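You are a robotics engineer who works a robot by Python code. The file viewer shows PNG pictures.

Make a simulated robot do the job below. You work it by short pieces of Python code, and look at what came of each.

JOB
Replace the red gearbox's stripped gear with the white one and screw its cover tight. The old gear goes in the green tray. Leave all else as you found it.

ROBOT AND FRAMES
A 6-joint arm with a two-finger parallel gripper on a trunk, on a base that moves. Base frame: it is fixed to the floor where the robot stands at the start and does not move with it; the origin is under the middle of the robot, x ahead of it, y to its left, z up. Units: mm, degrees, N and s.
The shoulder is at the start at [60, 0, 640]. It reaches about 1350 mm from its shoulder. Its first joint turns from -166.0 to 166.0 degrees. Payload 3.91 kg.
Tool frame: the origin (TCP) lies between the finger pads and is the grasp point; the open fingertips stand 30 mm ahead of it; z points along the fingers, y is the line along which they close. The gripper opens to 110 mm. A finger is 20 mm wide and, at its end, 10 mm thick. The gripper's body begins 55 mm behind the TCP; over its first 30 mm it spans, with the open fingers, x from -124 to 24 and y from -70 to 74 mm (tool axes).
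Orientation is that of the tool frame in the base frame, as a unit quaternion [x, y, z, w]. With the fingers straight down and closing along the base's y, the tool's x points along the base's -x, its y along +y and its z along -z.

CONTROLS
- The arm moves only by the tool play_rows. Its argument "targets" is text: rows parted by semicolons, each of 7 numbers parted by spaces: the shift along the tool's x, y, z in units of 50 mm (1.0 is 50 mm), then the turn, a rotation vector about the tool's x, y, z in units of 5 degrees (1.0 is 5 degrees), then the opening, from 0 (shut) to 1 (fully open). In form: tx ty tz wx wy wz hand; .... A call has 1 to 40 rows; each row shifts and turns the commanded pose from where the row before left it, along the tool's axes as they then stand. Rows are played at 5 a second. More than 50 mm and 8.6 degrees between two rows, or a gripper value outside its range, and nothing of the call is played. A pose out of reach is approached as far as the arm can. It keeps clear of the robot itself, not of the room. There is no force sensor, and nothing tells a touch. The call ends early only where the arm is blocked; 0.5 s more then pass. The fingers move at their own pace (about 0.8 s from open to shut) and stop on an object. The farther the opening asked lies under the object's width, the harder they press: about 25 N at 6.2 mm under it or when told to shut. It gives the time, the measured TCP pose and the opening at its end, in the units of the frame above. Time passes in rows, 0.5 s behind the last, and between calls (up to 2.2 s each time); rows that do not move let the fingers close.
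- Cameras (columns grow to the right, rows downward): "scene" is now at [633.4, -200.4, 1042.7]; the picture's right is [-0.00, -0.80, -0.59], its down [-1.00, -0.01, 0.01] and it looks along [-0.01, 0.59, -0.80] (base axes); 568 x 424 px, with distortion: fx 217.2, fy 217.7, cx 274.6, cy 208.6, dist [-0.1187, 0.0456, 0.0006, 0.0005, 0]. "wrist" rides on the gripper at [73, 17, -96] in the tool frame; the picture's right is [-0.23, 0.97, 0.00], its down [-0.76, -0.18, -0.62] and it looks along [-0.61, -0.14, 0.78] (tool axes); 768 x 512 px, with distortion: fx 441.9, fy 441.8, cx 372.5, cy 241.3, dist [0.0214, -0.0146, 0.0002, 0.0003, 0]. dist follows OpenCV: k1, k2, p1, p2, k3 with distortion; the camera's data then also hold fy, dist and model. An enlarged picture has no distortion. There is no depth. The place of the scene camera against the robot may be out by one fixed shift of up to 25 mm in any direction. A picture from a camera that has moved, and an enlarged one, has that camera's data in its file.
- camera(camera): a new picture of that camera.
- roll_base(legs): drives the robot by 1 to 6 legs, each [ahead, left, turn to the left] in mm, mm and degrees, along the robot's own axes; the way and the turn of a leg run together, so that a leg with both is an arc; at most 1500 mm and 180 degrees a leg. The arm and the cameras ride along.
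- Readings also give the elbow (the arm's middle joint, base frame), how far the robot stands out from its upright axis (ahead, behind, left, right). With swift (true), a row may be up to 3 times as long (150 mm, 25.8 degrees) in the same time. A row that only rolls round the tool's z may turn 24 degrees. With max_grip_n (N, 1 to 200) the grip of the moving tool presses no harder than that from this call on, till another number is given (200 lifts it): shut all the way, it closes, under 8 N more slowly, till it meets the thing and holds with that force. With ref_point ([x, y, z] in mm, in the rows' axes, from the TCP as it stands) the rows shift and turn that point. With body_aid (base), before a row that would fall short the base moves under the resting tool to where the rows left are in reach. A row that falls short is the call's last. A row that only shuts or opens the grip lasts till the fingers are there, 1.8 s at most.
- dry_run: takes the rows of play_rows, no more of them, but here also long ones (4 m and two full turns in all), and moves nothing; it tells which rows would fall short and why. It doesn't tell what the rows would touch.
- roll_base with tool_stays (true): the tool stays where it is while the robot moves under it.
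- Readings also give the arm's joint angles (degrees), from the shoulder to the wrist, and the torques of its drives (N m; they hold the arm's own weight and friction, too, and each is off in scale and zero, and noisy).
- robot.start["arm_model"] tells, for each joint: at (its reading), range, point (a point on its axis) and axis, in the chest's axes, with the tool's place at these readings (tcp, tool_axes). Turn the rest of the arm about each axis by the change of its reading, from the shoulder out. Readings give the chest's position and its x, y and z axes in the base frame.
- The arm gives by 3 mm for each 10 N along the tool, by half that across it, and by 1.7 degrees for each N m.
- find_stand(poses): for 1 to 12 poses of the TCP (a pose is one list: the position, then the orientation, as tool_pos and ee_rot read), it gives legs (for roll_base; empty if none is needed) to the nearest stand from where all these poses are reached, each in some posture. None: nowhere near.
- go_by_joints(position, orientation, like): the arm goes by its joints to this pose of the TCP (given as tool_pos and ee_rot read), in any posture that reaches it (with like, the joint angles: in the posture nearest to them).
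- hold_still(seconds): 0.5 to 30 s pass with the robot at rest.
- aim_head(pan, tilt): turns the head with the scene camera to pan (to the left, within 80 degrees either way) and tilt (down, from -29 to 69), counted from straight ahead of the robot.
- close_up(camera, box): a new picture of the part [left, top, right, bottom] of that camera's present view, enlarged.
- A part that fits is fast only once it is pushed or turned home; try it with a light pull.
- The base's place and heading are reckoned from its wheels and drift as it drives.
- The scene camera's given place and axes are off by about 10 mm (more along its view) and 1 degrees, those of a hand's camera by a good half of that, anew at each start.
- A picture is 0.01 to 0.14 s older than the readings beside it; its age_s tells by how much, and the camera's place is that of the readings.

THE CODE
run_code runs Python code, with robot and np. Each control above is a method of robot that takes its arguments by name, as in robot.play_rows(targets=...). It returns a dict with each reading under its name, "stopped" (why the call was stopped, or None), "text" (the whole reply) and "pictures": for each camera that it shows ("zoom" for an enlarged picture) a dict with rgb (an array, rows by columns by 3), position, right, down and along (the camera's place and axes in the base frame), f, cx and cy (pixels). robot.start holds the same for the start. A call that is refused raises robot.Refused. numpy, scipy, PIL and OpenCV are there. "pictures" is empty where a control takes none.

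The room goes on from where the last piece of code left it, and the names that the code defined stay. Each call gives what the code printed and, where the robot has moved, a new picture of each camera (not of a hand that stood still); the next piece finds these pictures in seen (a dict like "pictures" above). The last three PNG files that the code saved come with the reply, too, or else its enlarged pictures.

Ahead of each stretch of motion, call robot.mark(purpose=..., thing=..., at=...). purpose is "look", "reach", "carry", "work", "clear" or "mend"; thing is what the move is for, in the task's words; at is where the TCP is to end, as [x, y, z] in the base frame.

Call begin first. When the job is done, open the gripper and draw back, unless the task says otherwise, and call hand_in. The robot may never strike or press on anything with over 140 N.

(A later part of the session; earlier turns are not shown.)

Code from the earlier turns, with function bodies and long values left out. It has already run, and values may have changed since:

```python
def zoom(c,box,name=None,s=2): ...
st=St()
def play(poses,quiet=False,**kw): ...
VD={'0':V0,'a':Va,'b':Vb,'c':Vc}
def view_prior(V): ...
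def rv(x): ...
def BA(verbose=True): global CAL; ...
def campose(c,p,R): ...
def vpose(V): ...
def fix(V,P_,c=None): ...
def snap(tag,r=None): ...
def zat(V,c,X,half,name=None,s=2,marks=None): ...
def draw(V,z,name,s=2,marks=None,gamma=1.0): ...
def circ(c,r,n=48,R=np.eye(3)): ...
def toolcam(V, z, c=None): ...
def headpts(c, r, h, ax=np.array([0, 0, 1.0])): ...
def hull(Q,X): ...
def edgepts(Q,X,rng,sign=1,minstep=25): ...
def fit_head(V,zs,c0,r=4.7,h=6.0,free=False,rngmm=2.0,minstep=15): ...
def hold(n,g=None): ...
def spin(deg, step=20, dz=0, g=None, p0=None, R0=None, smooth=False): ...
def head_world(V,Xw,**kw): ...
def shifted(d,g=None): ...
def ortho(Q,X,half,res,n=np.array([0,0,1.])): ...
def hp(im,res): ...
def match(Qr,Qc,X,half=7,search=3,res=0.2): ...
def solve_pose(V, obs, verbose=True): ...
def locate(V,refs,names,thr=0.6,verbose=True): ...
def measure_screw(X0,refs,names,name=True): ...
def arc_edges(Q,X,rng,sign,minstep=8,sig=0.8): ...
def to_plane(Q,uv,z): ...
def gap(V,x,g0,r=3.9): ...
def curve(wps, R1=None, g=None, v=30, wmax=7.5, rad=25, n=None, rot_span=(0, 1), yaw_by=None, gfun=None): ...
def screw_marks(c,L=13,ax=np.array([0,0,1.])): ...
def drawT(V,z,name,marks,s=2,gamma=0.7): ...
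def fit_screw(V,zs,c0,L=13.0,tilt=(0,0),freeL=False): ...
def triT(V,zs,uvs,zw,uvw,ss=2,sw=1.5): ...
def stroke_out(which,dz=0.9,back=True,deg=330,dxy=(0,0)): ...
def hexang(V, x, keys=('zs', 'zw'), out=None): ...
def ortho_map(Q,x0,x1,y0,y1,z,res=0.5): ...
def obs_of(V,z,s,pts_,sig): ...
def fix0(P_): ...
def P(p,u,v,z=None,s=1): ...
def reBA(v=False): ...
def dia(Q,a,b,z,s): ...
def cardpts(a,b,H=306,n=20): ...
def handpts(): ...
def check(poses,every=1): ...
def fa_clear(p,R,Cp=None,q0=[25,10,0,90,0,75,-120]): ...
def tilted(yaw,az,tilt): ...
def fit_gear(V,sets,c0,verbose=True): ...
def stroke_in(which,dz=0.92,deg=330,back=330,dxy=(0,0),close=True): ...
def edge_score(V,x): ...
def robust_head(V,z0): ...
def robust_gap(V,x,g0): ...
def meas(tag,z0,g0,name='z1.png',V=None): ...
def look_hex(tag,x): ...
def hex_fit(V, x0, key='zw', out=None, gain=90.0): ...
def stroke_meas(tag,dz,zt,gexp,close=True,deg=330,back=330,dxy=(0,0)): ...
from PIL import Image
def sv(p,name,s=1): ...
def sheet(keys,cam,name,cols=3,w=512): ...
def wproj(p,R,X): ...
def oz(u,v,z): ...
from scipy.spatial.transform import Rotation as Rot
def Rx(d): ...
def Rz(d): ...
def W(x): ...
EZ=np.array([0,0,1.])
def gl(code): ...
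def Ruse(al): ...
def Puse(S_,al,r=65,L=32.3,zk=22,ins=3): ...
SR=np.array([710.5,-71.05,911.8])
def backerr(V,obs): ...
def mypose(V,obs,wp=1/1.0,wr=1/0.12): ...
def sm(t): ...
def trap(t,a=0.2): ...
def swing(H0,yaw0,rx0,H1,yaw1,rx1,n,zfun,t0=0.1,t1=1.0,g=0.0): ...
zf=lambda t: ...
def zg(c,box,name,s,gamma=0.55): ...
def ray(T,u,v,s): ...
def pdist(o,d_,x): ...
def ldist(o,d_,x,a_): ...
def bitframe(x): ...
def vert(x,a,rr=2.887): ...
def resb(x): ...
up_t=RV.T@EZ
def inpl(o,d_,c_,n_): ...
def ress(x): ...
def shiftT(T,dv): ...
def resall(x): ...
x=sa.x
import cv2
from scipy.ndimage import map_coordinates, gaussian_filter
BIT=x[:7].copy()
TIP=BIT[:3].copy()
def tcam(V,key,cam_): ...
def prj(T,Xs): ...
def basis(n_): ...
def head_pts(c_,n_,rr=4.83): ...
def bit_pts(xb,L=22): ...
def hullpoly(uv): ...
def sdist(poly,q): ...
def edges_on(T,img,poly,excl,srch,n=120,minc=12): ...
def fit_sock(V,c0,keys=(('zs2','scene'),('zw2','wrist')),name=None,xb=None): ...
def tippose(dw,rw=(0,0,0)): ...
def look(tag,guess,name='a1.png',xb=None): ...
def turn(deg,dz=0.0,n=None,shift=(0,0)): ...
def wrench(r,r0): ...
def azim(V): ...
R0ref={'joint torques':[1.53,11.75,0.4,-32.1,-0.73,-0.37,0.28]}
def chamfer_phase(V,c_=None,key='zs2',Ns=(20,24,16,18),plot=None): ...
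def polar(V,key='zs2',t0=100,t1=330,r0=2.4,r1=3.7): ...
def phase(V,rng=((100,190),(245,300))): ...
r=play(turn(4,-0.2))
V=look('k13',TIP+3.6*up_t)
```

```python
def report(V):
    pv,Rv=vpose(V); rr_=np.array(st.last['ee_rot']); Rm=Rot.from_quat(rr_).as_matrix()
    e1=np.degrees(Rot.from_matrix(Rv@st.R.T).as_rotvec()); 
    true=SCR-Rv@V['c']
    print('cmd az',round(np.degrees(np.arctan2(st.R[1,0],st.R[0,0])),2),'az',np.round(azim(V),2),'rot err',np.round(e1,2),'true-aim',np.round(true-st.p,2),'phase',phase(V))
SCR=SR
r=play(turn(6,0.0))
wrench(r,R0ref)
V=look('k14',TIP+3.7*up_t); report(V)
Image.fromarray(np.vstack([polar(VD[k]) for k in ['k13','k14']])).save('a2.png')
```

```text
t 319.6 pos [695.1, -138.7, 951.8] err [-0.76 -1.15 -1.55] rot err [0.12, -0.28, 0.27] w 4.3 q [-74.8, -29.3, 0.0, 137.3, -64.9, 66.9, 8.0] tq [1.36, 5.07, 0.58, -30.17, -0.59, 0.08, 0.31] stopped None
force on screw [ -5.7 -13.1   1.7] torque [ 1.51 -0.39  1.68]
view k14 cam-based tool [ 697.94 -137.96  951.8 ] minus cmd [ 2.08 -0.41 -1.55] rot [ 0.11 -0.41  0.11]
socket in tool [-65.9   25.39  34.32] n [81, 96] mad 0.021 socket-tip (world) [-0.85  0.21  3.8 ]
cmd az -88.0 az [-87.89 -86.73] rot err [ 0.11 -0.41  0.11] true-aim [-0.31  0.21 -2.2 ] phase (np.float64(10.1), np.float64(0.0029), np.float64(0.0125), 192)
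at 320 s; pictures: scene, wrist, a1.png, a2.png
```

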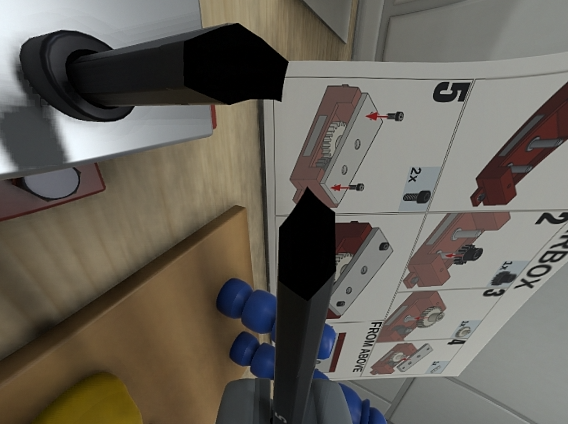

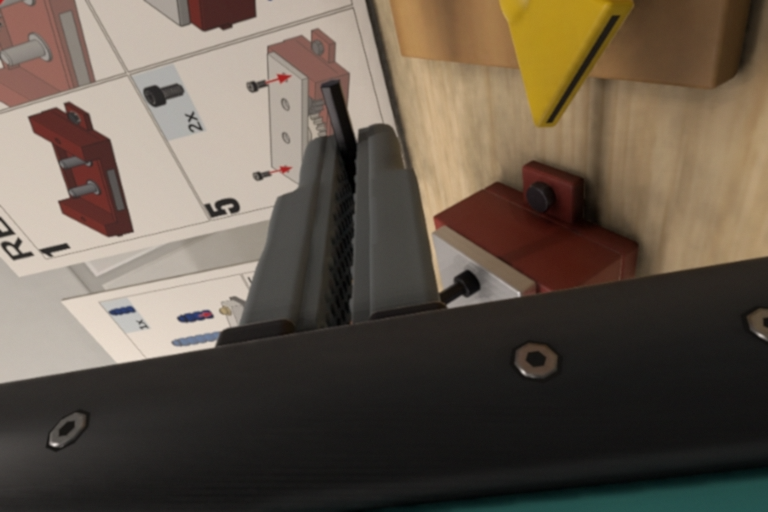

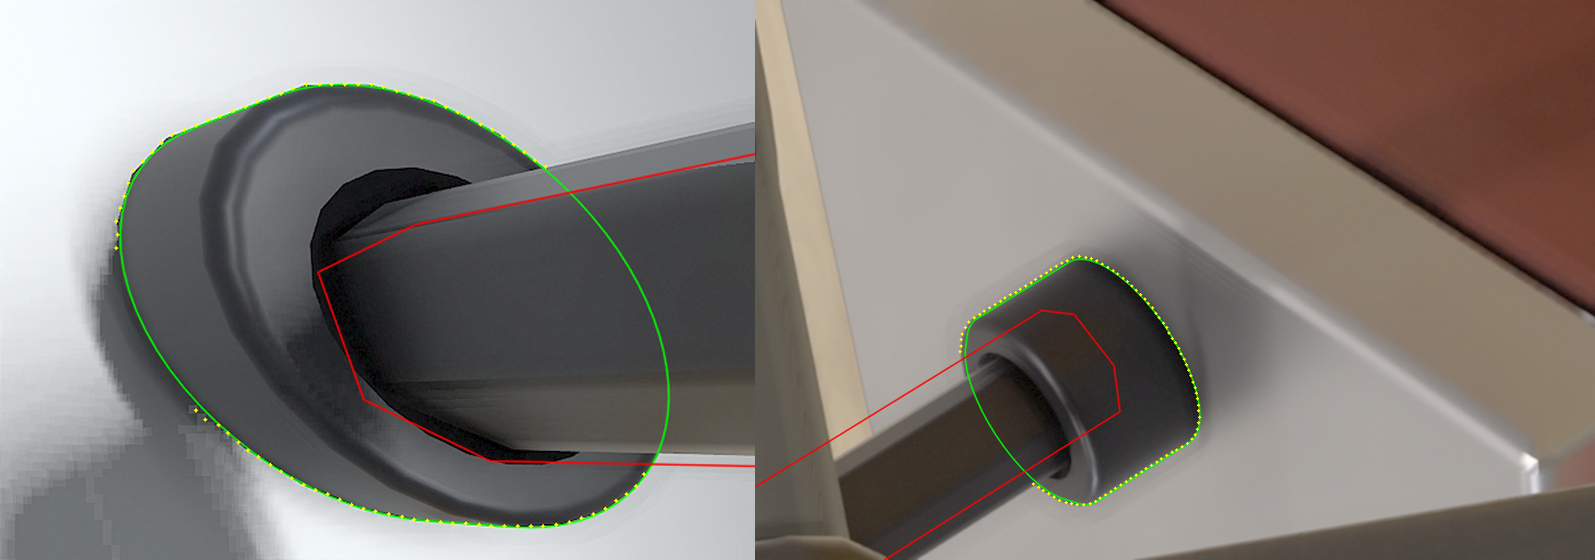

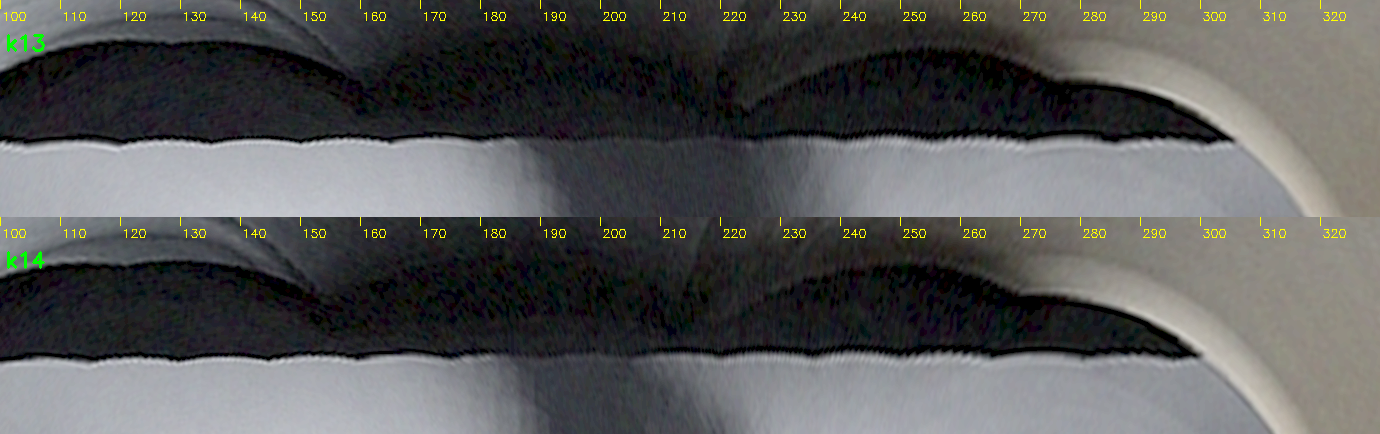

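```python
check(turn(45,0.0,n=9))
r=play(turn(12,0.0,n=4))
V=look('k15',TIP+3.7*up_t); report(V)
Image.fromarray(np.vstack([polar(VD[k]) for k in ['k14','k15']])).save('a2.png')
```

```text
min clearance forearm, upper arm, hand [251.63 108.21 120.42] 
q min [-79.79 -27.57   0.   125.5  -63.56  72.22  11.29] 
q max [-76.1  -12.34   0.   136.18 -48.62 103.41  36.77]
t 320.7 pos [683.6, -132.9, 952.7] err [ 1.11 -0.04 -0.65] rot err [0.01, -0.17, 0.13] w 4.3 q [-78.5, -24.8, 0.0, 134.8, -62.1, 79.5, 16.6] tq [1.08, 2.56, 0.51, -27.38, 0.07, -0.25, 0.32] stopped None
view k15 cam-based tool [ 682.84 -132.79  951.17] minus cmd [ 0.35  0.07 -2.18] rot [-0.11 -0.31  0.11]
socket in tool [-66.05  25.31  34.09] n [84, 95] mad 0.029 socket-tip (world) [-0.92  0.57  3.99]
cmd az -100.0 az [-99.89 -98.54] rot err [-0.11 -0.31  0.11] true-aim [-0.17 -0.01 -2.19] phase (np.float64(13.7), np.float64(0.0031), np.float64(0.0129), 186)
at 321 s; pictures: scene, wrist, a1.png, a2.png
```

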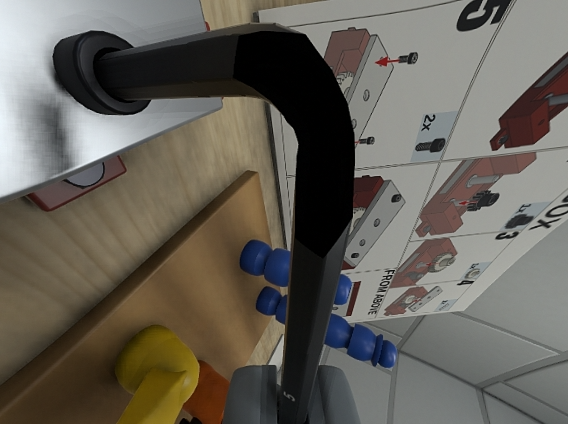

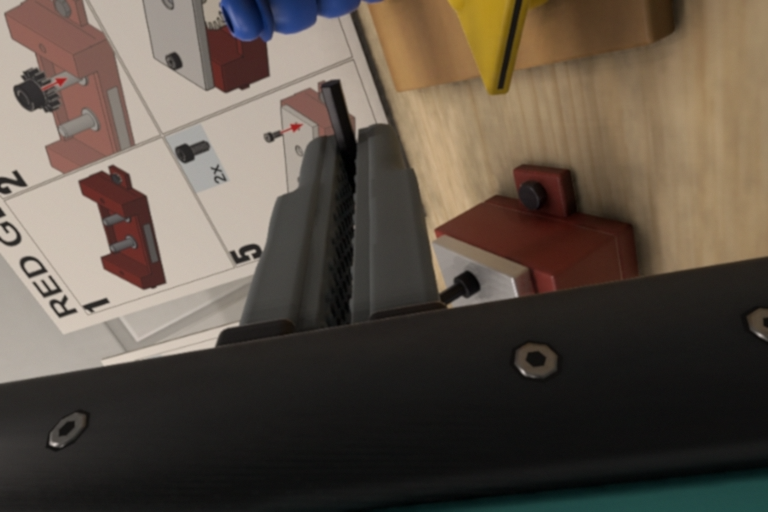

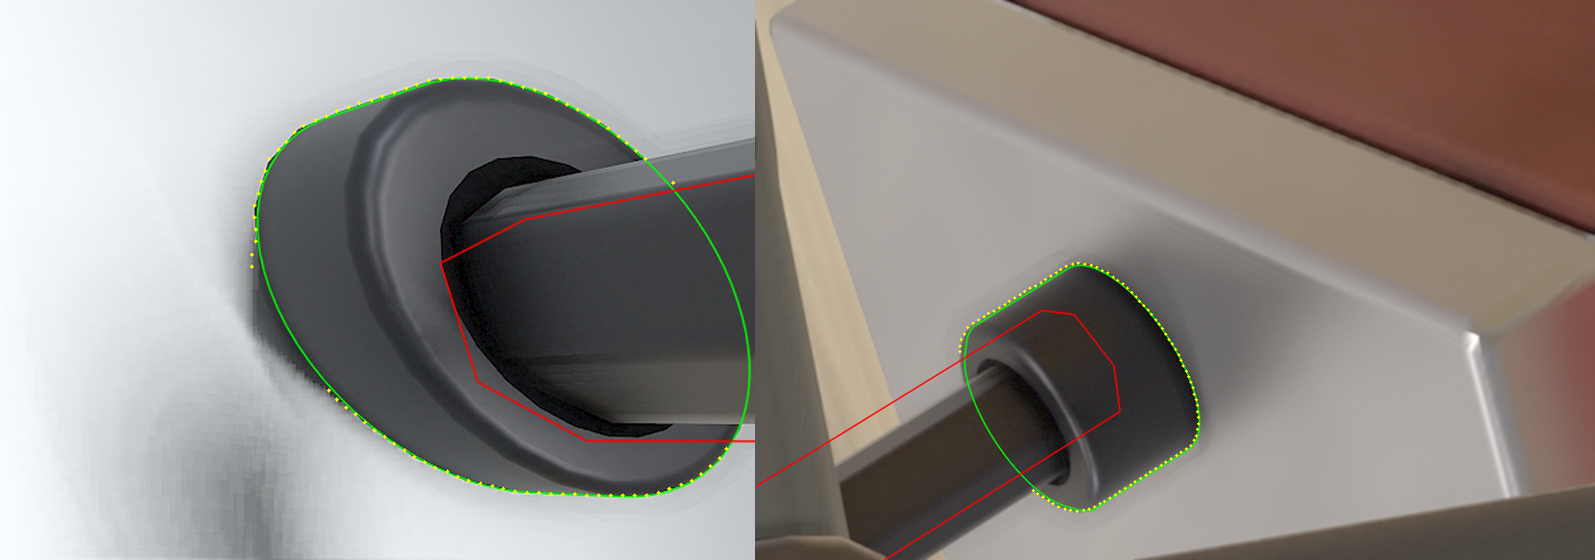

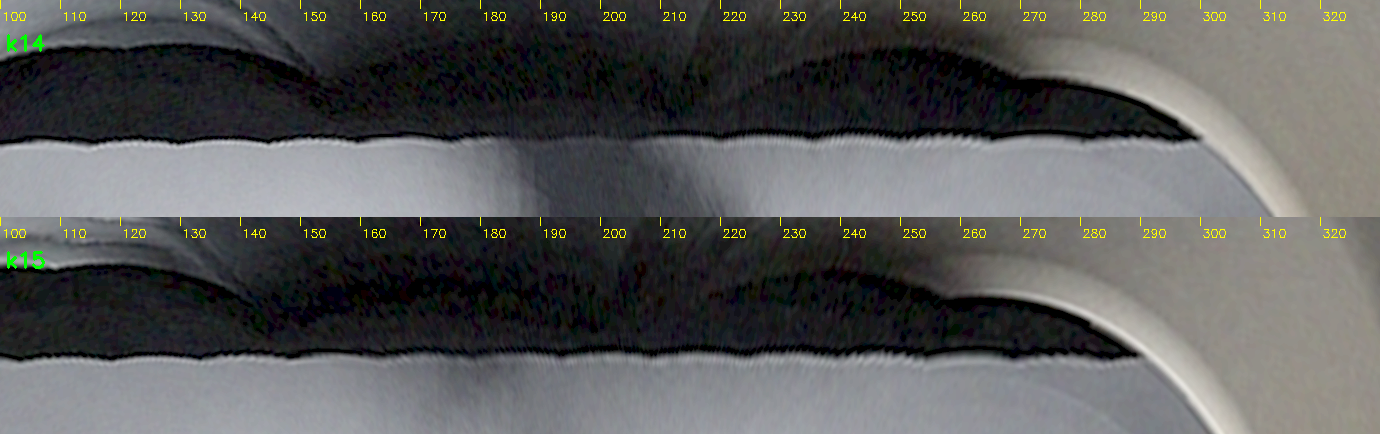

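```python
r=play(turn(15,0.2,n=5))
V=look('k16',TIP+3.9*up_t); report(V)
Image.fromarray(np.vstack([polar(VD[k]) for k in ['k15','k16']])).save('a2.png')
```

```text
t 322.0 pos [666.6, -123.9, 951.7] err [-1.02 -0.63 -1.85] rot err [-0.45, -0.49, 0.34] w 4.3 q [-80.2, -19.0, 0.0, 131.0, -57.2, 92.1, 26.2] tq [-0.29, -4.91, 0.44, -27.75, 0.31, -0.56, 0.32] stopped None
view k16 cam-based tool [ 668.35 -123.05  951.48] minus cmd [ 0.73  0.22 -2.07] rot [-0.45 -0.54  0.11]
socket in tool [-66.03  25.72  33.25] n [89, 91] mad 0.038 socket-tip (world) [-1.61  1.18  4.02]
cmd az -115.0 az [-114.9 -112.9] rot err [-0.45 -0.54  0.11] true-aim [ 0.32 -0.38 -2.4 ] phase (np.float64(14.4), np.float64(0.0035), np.float64(0.0128), 174)
at 322 s; pictures: scene, wrist, a1.png, a2.png
```

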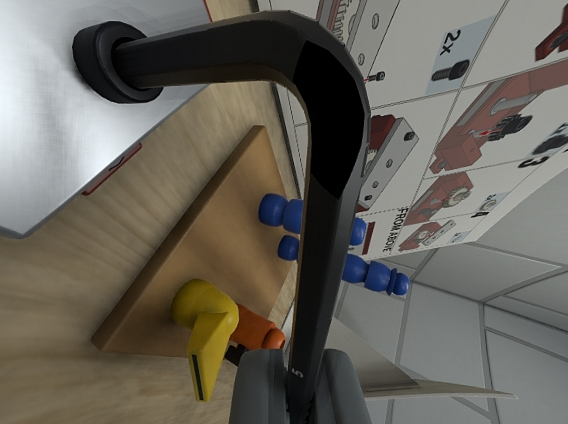

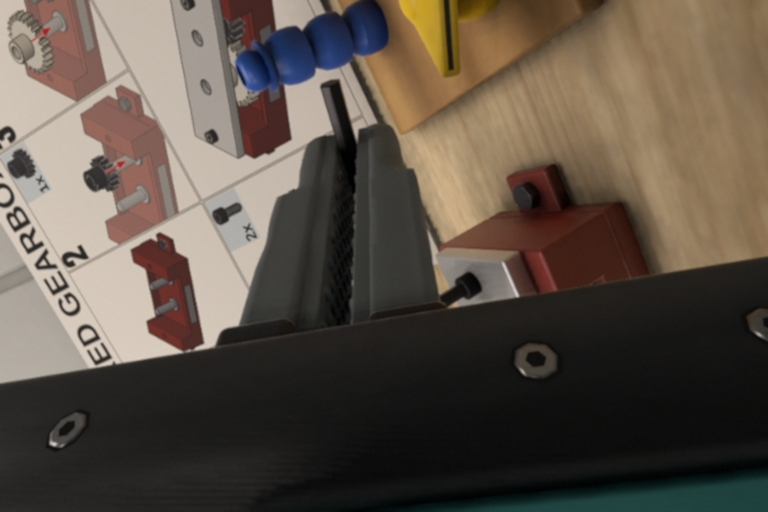

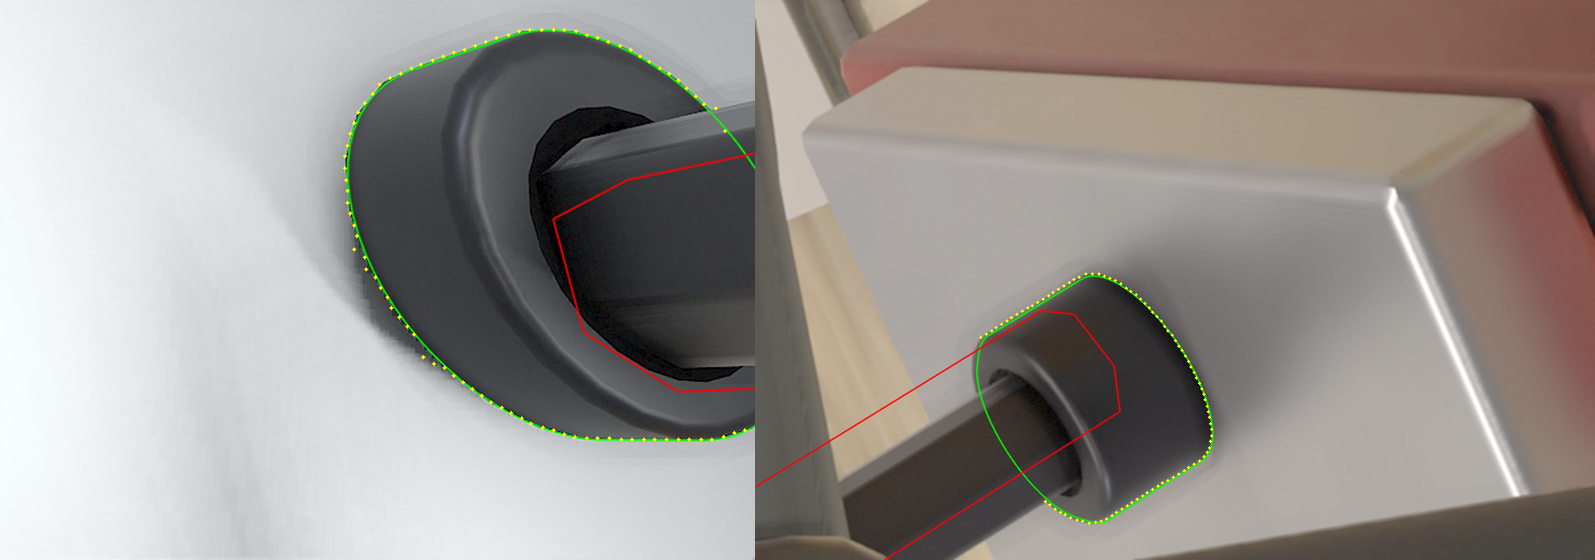

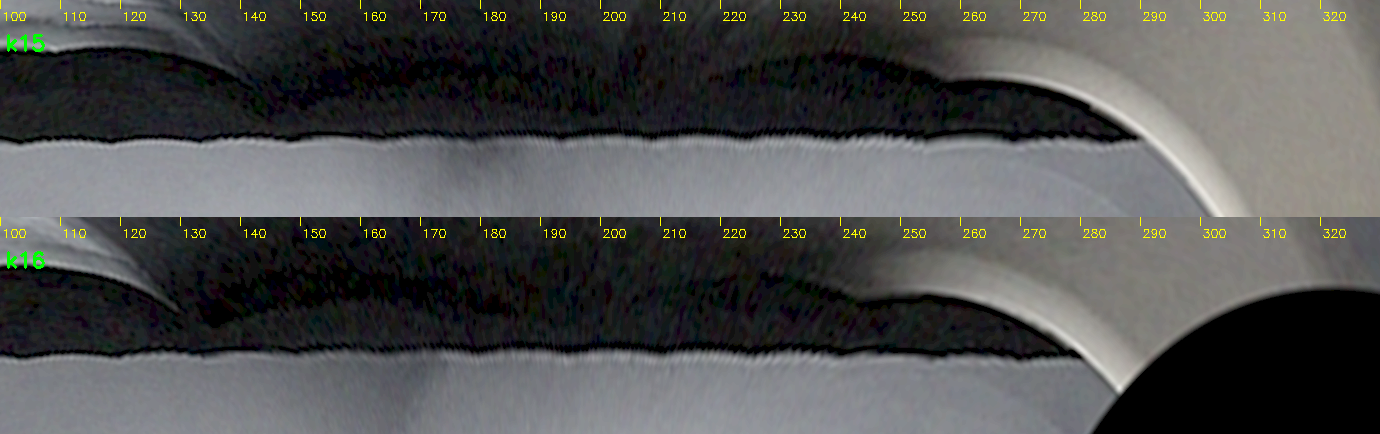

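```python
def crank(r,Tc=0.22):
    al=np.arctan2(st.R[1,0],st.R[0,0]); t_=np.array([-np.sin(al),np.cos(al)]); rr_=SCR[:2]-np.array([443.5,-417.5])
    k_=(rr_[0]*(-t_[1])-rr_[1]*(-t_[0]))/1000
    F=(1.3-r['joint torques'][0]+Tc)/(k_-0.065); print('F',round(F,1),'T',round(Tc+0.065*F,2)); return F
r=play(turn(12,0.0,n=4)); crank(r)
def look(tag,guess,name='a1.png',xb=None,box=[40,0,190,112]):
    V=snap(tag)
    V['zs2']=zoom('scene',box); V['zw2']=zoom('wrist',[430,240,526,304])
    c_,d_=fit_sock(V,guess,name=name,xb=xb); V['c']=c_; V['d']=d_
    return V
V=look('k17',VD['k16']['c']+[0,0.4,-0.7]); report(V)
Image.fromarray(np.vstack([polar(VD[k],t0=70,t1=300) for k in ['k16','k17']])).save('a2.png')
```

```text
t 323.1 pos [657.3, -113.3, 952.8] err [-0.53 -0.28 -0.75] rot err [-0.3, -0.33, 0.29] w 4.3 q [-79.8, -14.4, 0.0, 127.5, -51.8, 100.2, 33.4] tq [0.01, -8.89, 0.43, -28.04, 0.28, -1.02, 0.42] stopped None
F 4.1 T 0.48
view k17 cam-based tool [ 657.83 -114.05  951.61] minus cmd [-0.   -1.03 -1.94] rot [-0.37 -0.3   0.08]
socket in tool [-65.93  25.98  33.06] n [94, 81] mad 0.032 socket-tip (world) [-1.61  1.57  3.91]
cmd az -127.0 az [-126.92 -124.57] rot err [-0.37 -0.3   0.08] true-aim [ 0.47 -0.83 -2.29] phase (np.float64(2.8), np.float64(0.0033), np.float64(0.0126), 160)
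at 323 s; pictures: scene, wrist, a1.png, a2.png
```

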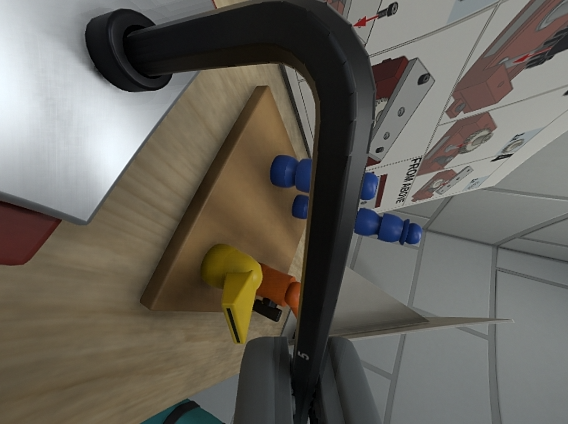

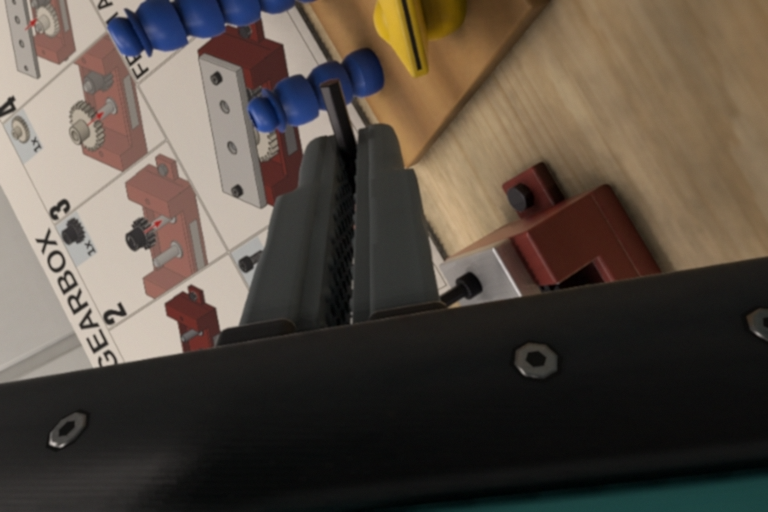

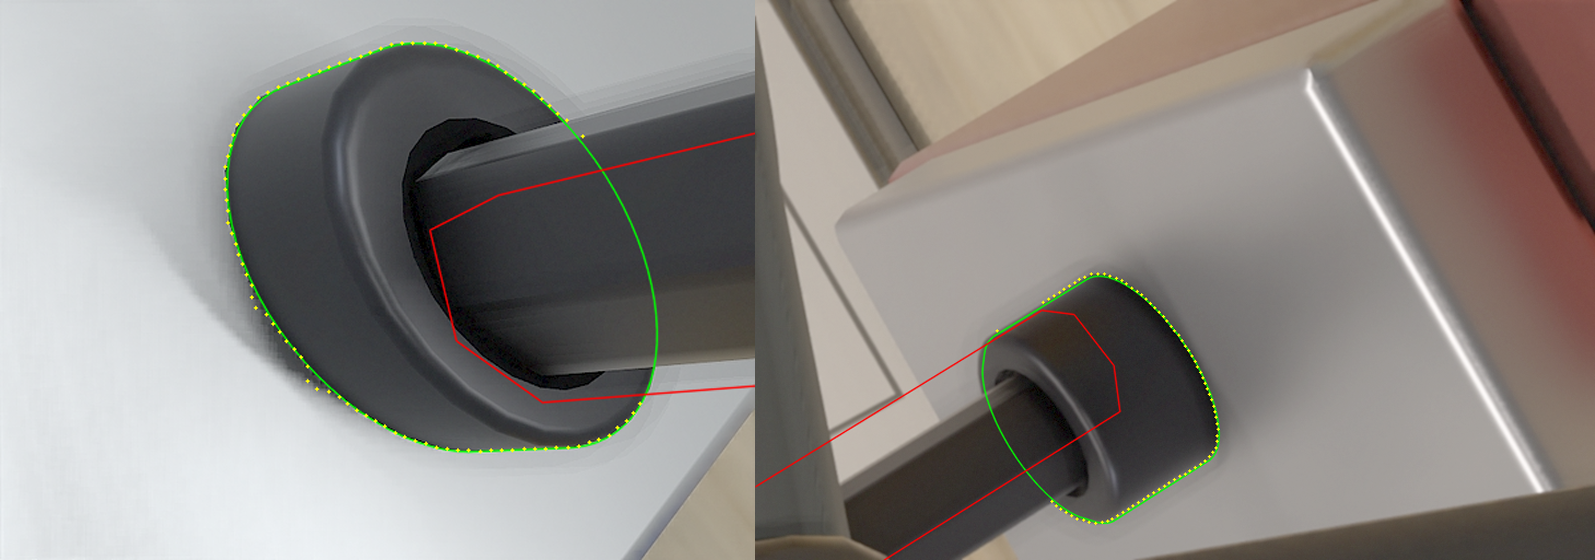

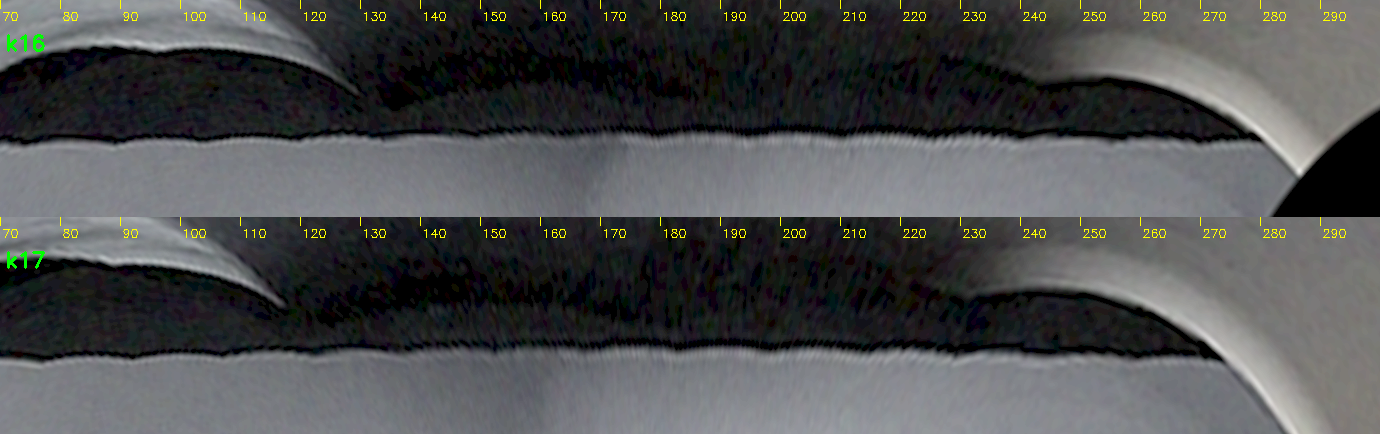

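```python
pth=turn(14,0.0,n=5); check(pth)
r=play(pth); crank(r)
V=look('k18',VD['k17']['c']+[0,0.2,-0.3]); report(V)
Image.fromarray(np.vstack([polar(VD[k],t0=70,t1=300) for k in ['k17','k18']])).save('a2.png')
```

```text
min clearance forearm, upper arm, hand [289.46 106.89 146.05] 
q min [-79.21 -13.49   0.   123.07 -50.16 101.55  34.85] 
q max [-77.78  -9.58   0.   126.44 -44.59 107.8   41.53]
t 324.5 pos [649.4, -100.4, 952.5] err [ 0.   -1.59 -1.05] rot err [-0.39, -0.19, 0.1] w 4.4 q [-78.1, -9.5, 0.0, 123.3, -44.8, 108.2, 41.7] tq [-0.11, -14.32, 0.52, -28.78, 0.12, -1.25, 0.51] stopped None
F 4.5 T 0.51
view k18 cam-based tool [650.38 -99.91 950.66] minus cmd [ 0.98 -1.1  -2.89] rot [-0.43 -0.18  0.14]
socket in tool [-65.89  26.29  32.49] n [60, 79] mad 0.031 socket-tip (world) [-1.64  2.39  3.92]
cmd az -141.0 az [-140.86 -137.93] rot err [-0.43 -0.18  0.14] true-aim [ 0.59 -1.68 -2.26] phase (np.float64(4.3), np.float64(0.0053), np.float64(0.0127), 166)
at 325 s; pictures: scene, wrist, a1.png, a2.png
```

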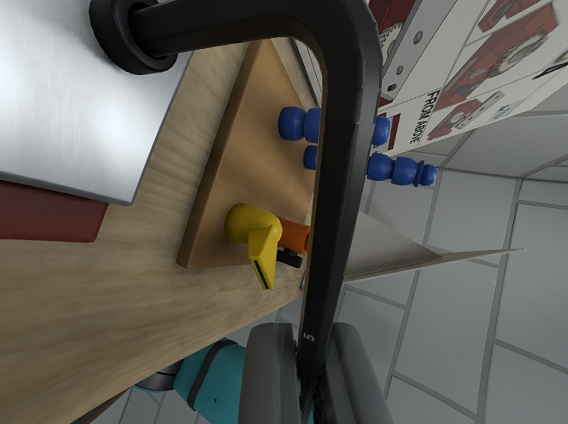

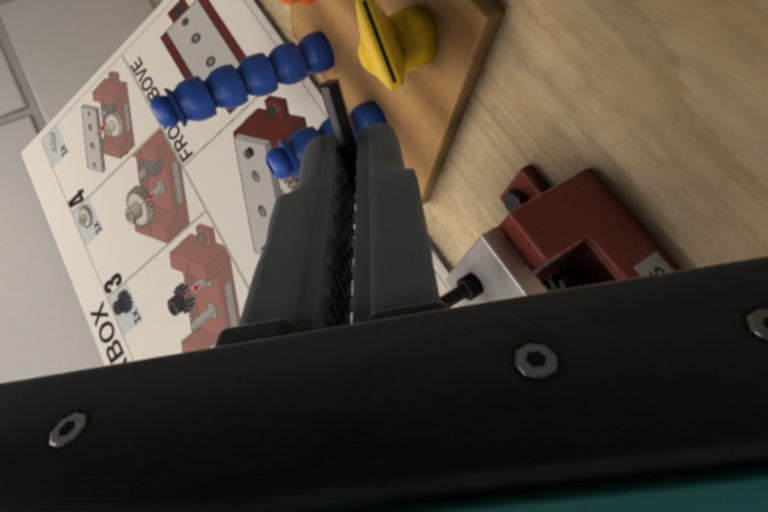

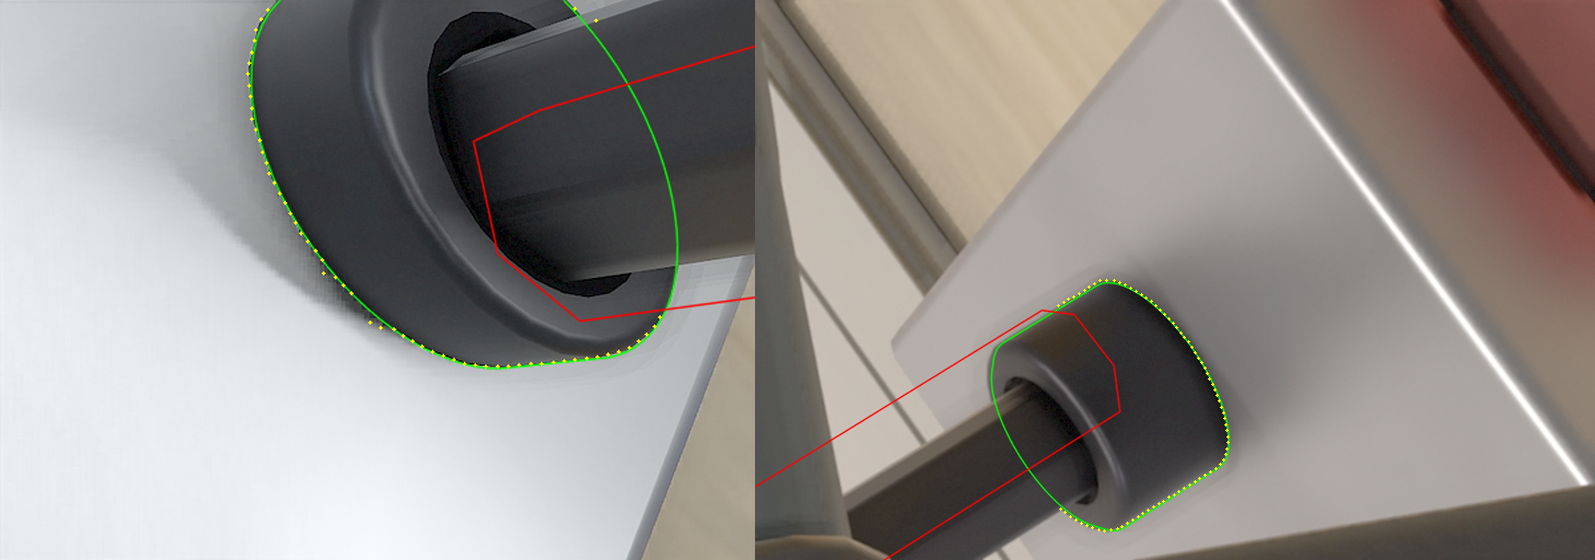

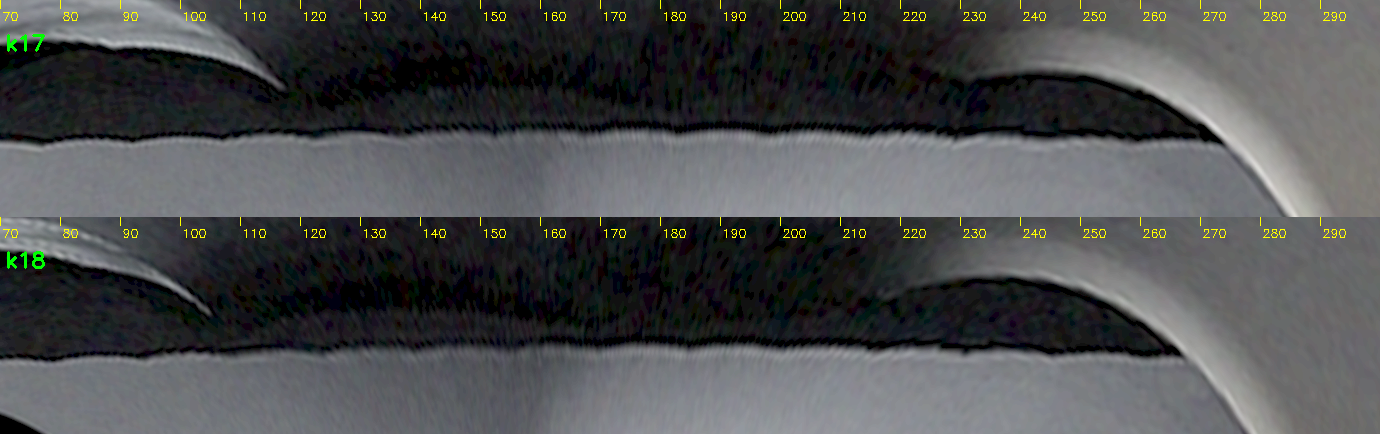

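```python
RL=dict(st.last)
TIP0=TIP.copy(); TIP=V['c']-3.9*(vpose(V)[1].T@EZ); print(TIP)
rows=[(*tippose([0.45,-0.85,0],[0,0,2]),0.0),(*tippose([0.9,-1.6,0.3],[0,0,4]),0.0),(*tippose([0.9,-1.6,2.5],[0,0,4]),0.0),(*tippose([0.9,-1.6,6],[0,0,4]),0.0),(*tippose([0.9,-1.6,9],[0,0,4]),0.0)]
r=play(rows)
V=snap('k19')
V['zs2']=zg('scene',[40,0,220,134],'a1.png',2); V['zw2']=zg('wrist',[430,240,526,304],'a2.png',1.5,0.45)
```

```text
[-65.92  29.69  34.41]
t 325.9 pos [654.1, -101.7, 957.0] err [ 1.59  2.85 -5.55] rot err [-0.15, 0.54, 0.38] w 4.4 q [-78.6, -11.1, 0.0, 123.8, -46.6, 106.1, 38.2] tq [1.19, -26.28, 0.48, -33.17, -1.92, 2.26, 0.66] stopped None
view k19 cam-based tool [ 653.26 -101.94  956.89] minus cmd [ 0.74  2.61 -5.67] rot [-0.29  0.61  0.38]
at 326 s; pictures: scene, wrist, a1.png, a2.png
```

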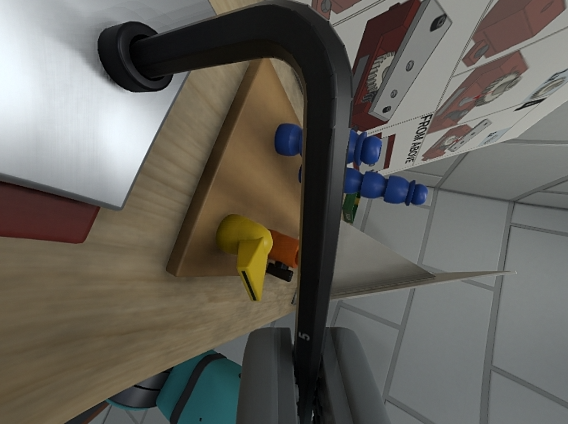

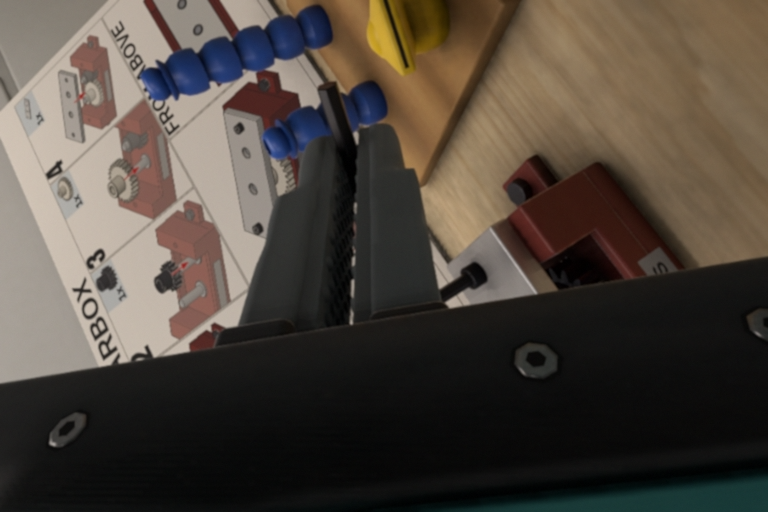

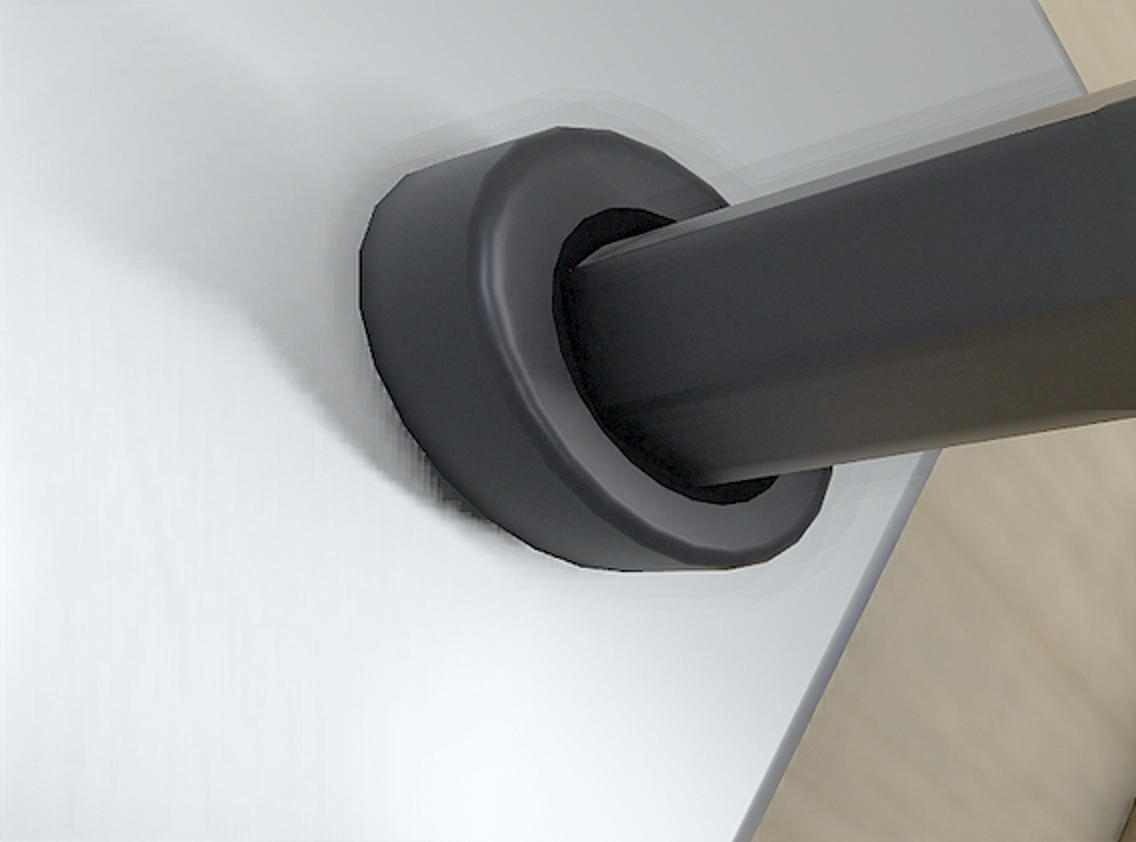

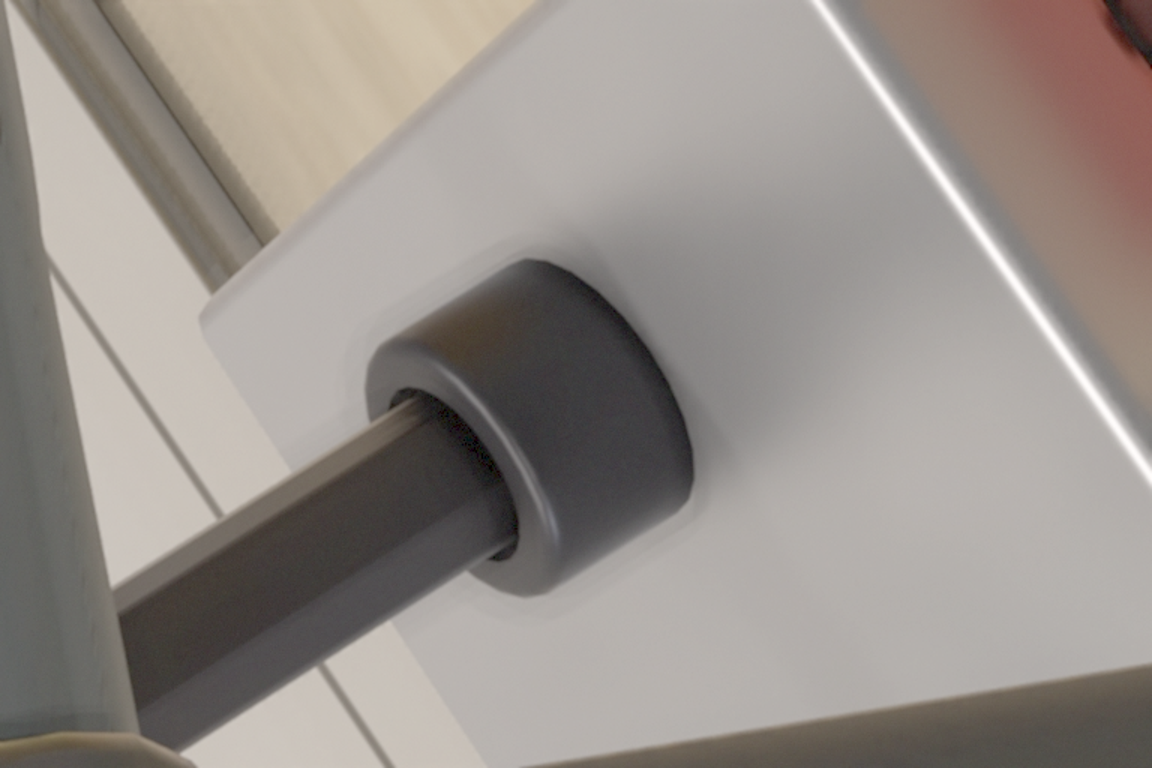

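```python
V['zs3']=zg('scene',[184,20,484,244],'a1.png',2); V['zs4']=zg('scene',[184,200,484,424],'a2.png',2); V['zw3']=zg('wrist',[285,65,381,129],'a3.png',1.5,0.45)
c_,d_=fit_sock(V,TIP0+np.array([0,-1,-2.]),xb=np.r_[TIP0+[0,3,0],BIT[3:]]); V['c']=c_; report(V)
```

```text
socket in tool [-64.4   28.72  36.51] n [82, 91] mad 0.048 socket-tip (world) [-0.27 -1.52  2.45]
cmd az -137.0 az [-136.62 -135.34] rot err [-0.29  0.61  0.38] true-aim [-0.04  2.3  -6.42] phase (np.float64(4.9), np.float64(0.0038), np.float64(0.0121), 160)
at 326 s; pictures: a1.png, a2.png, a3.png
```

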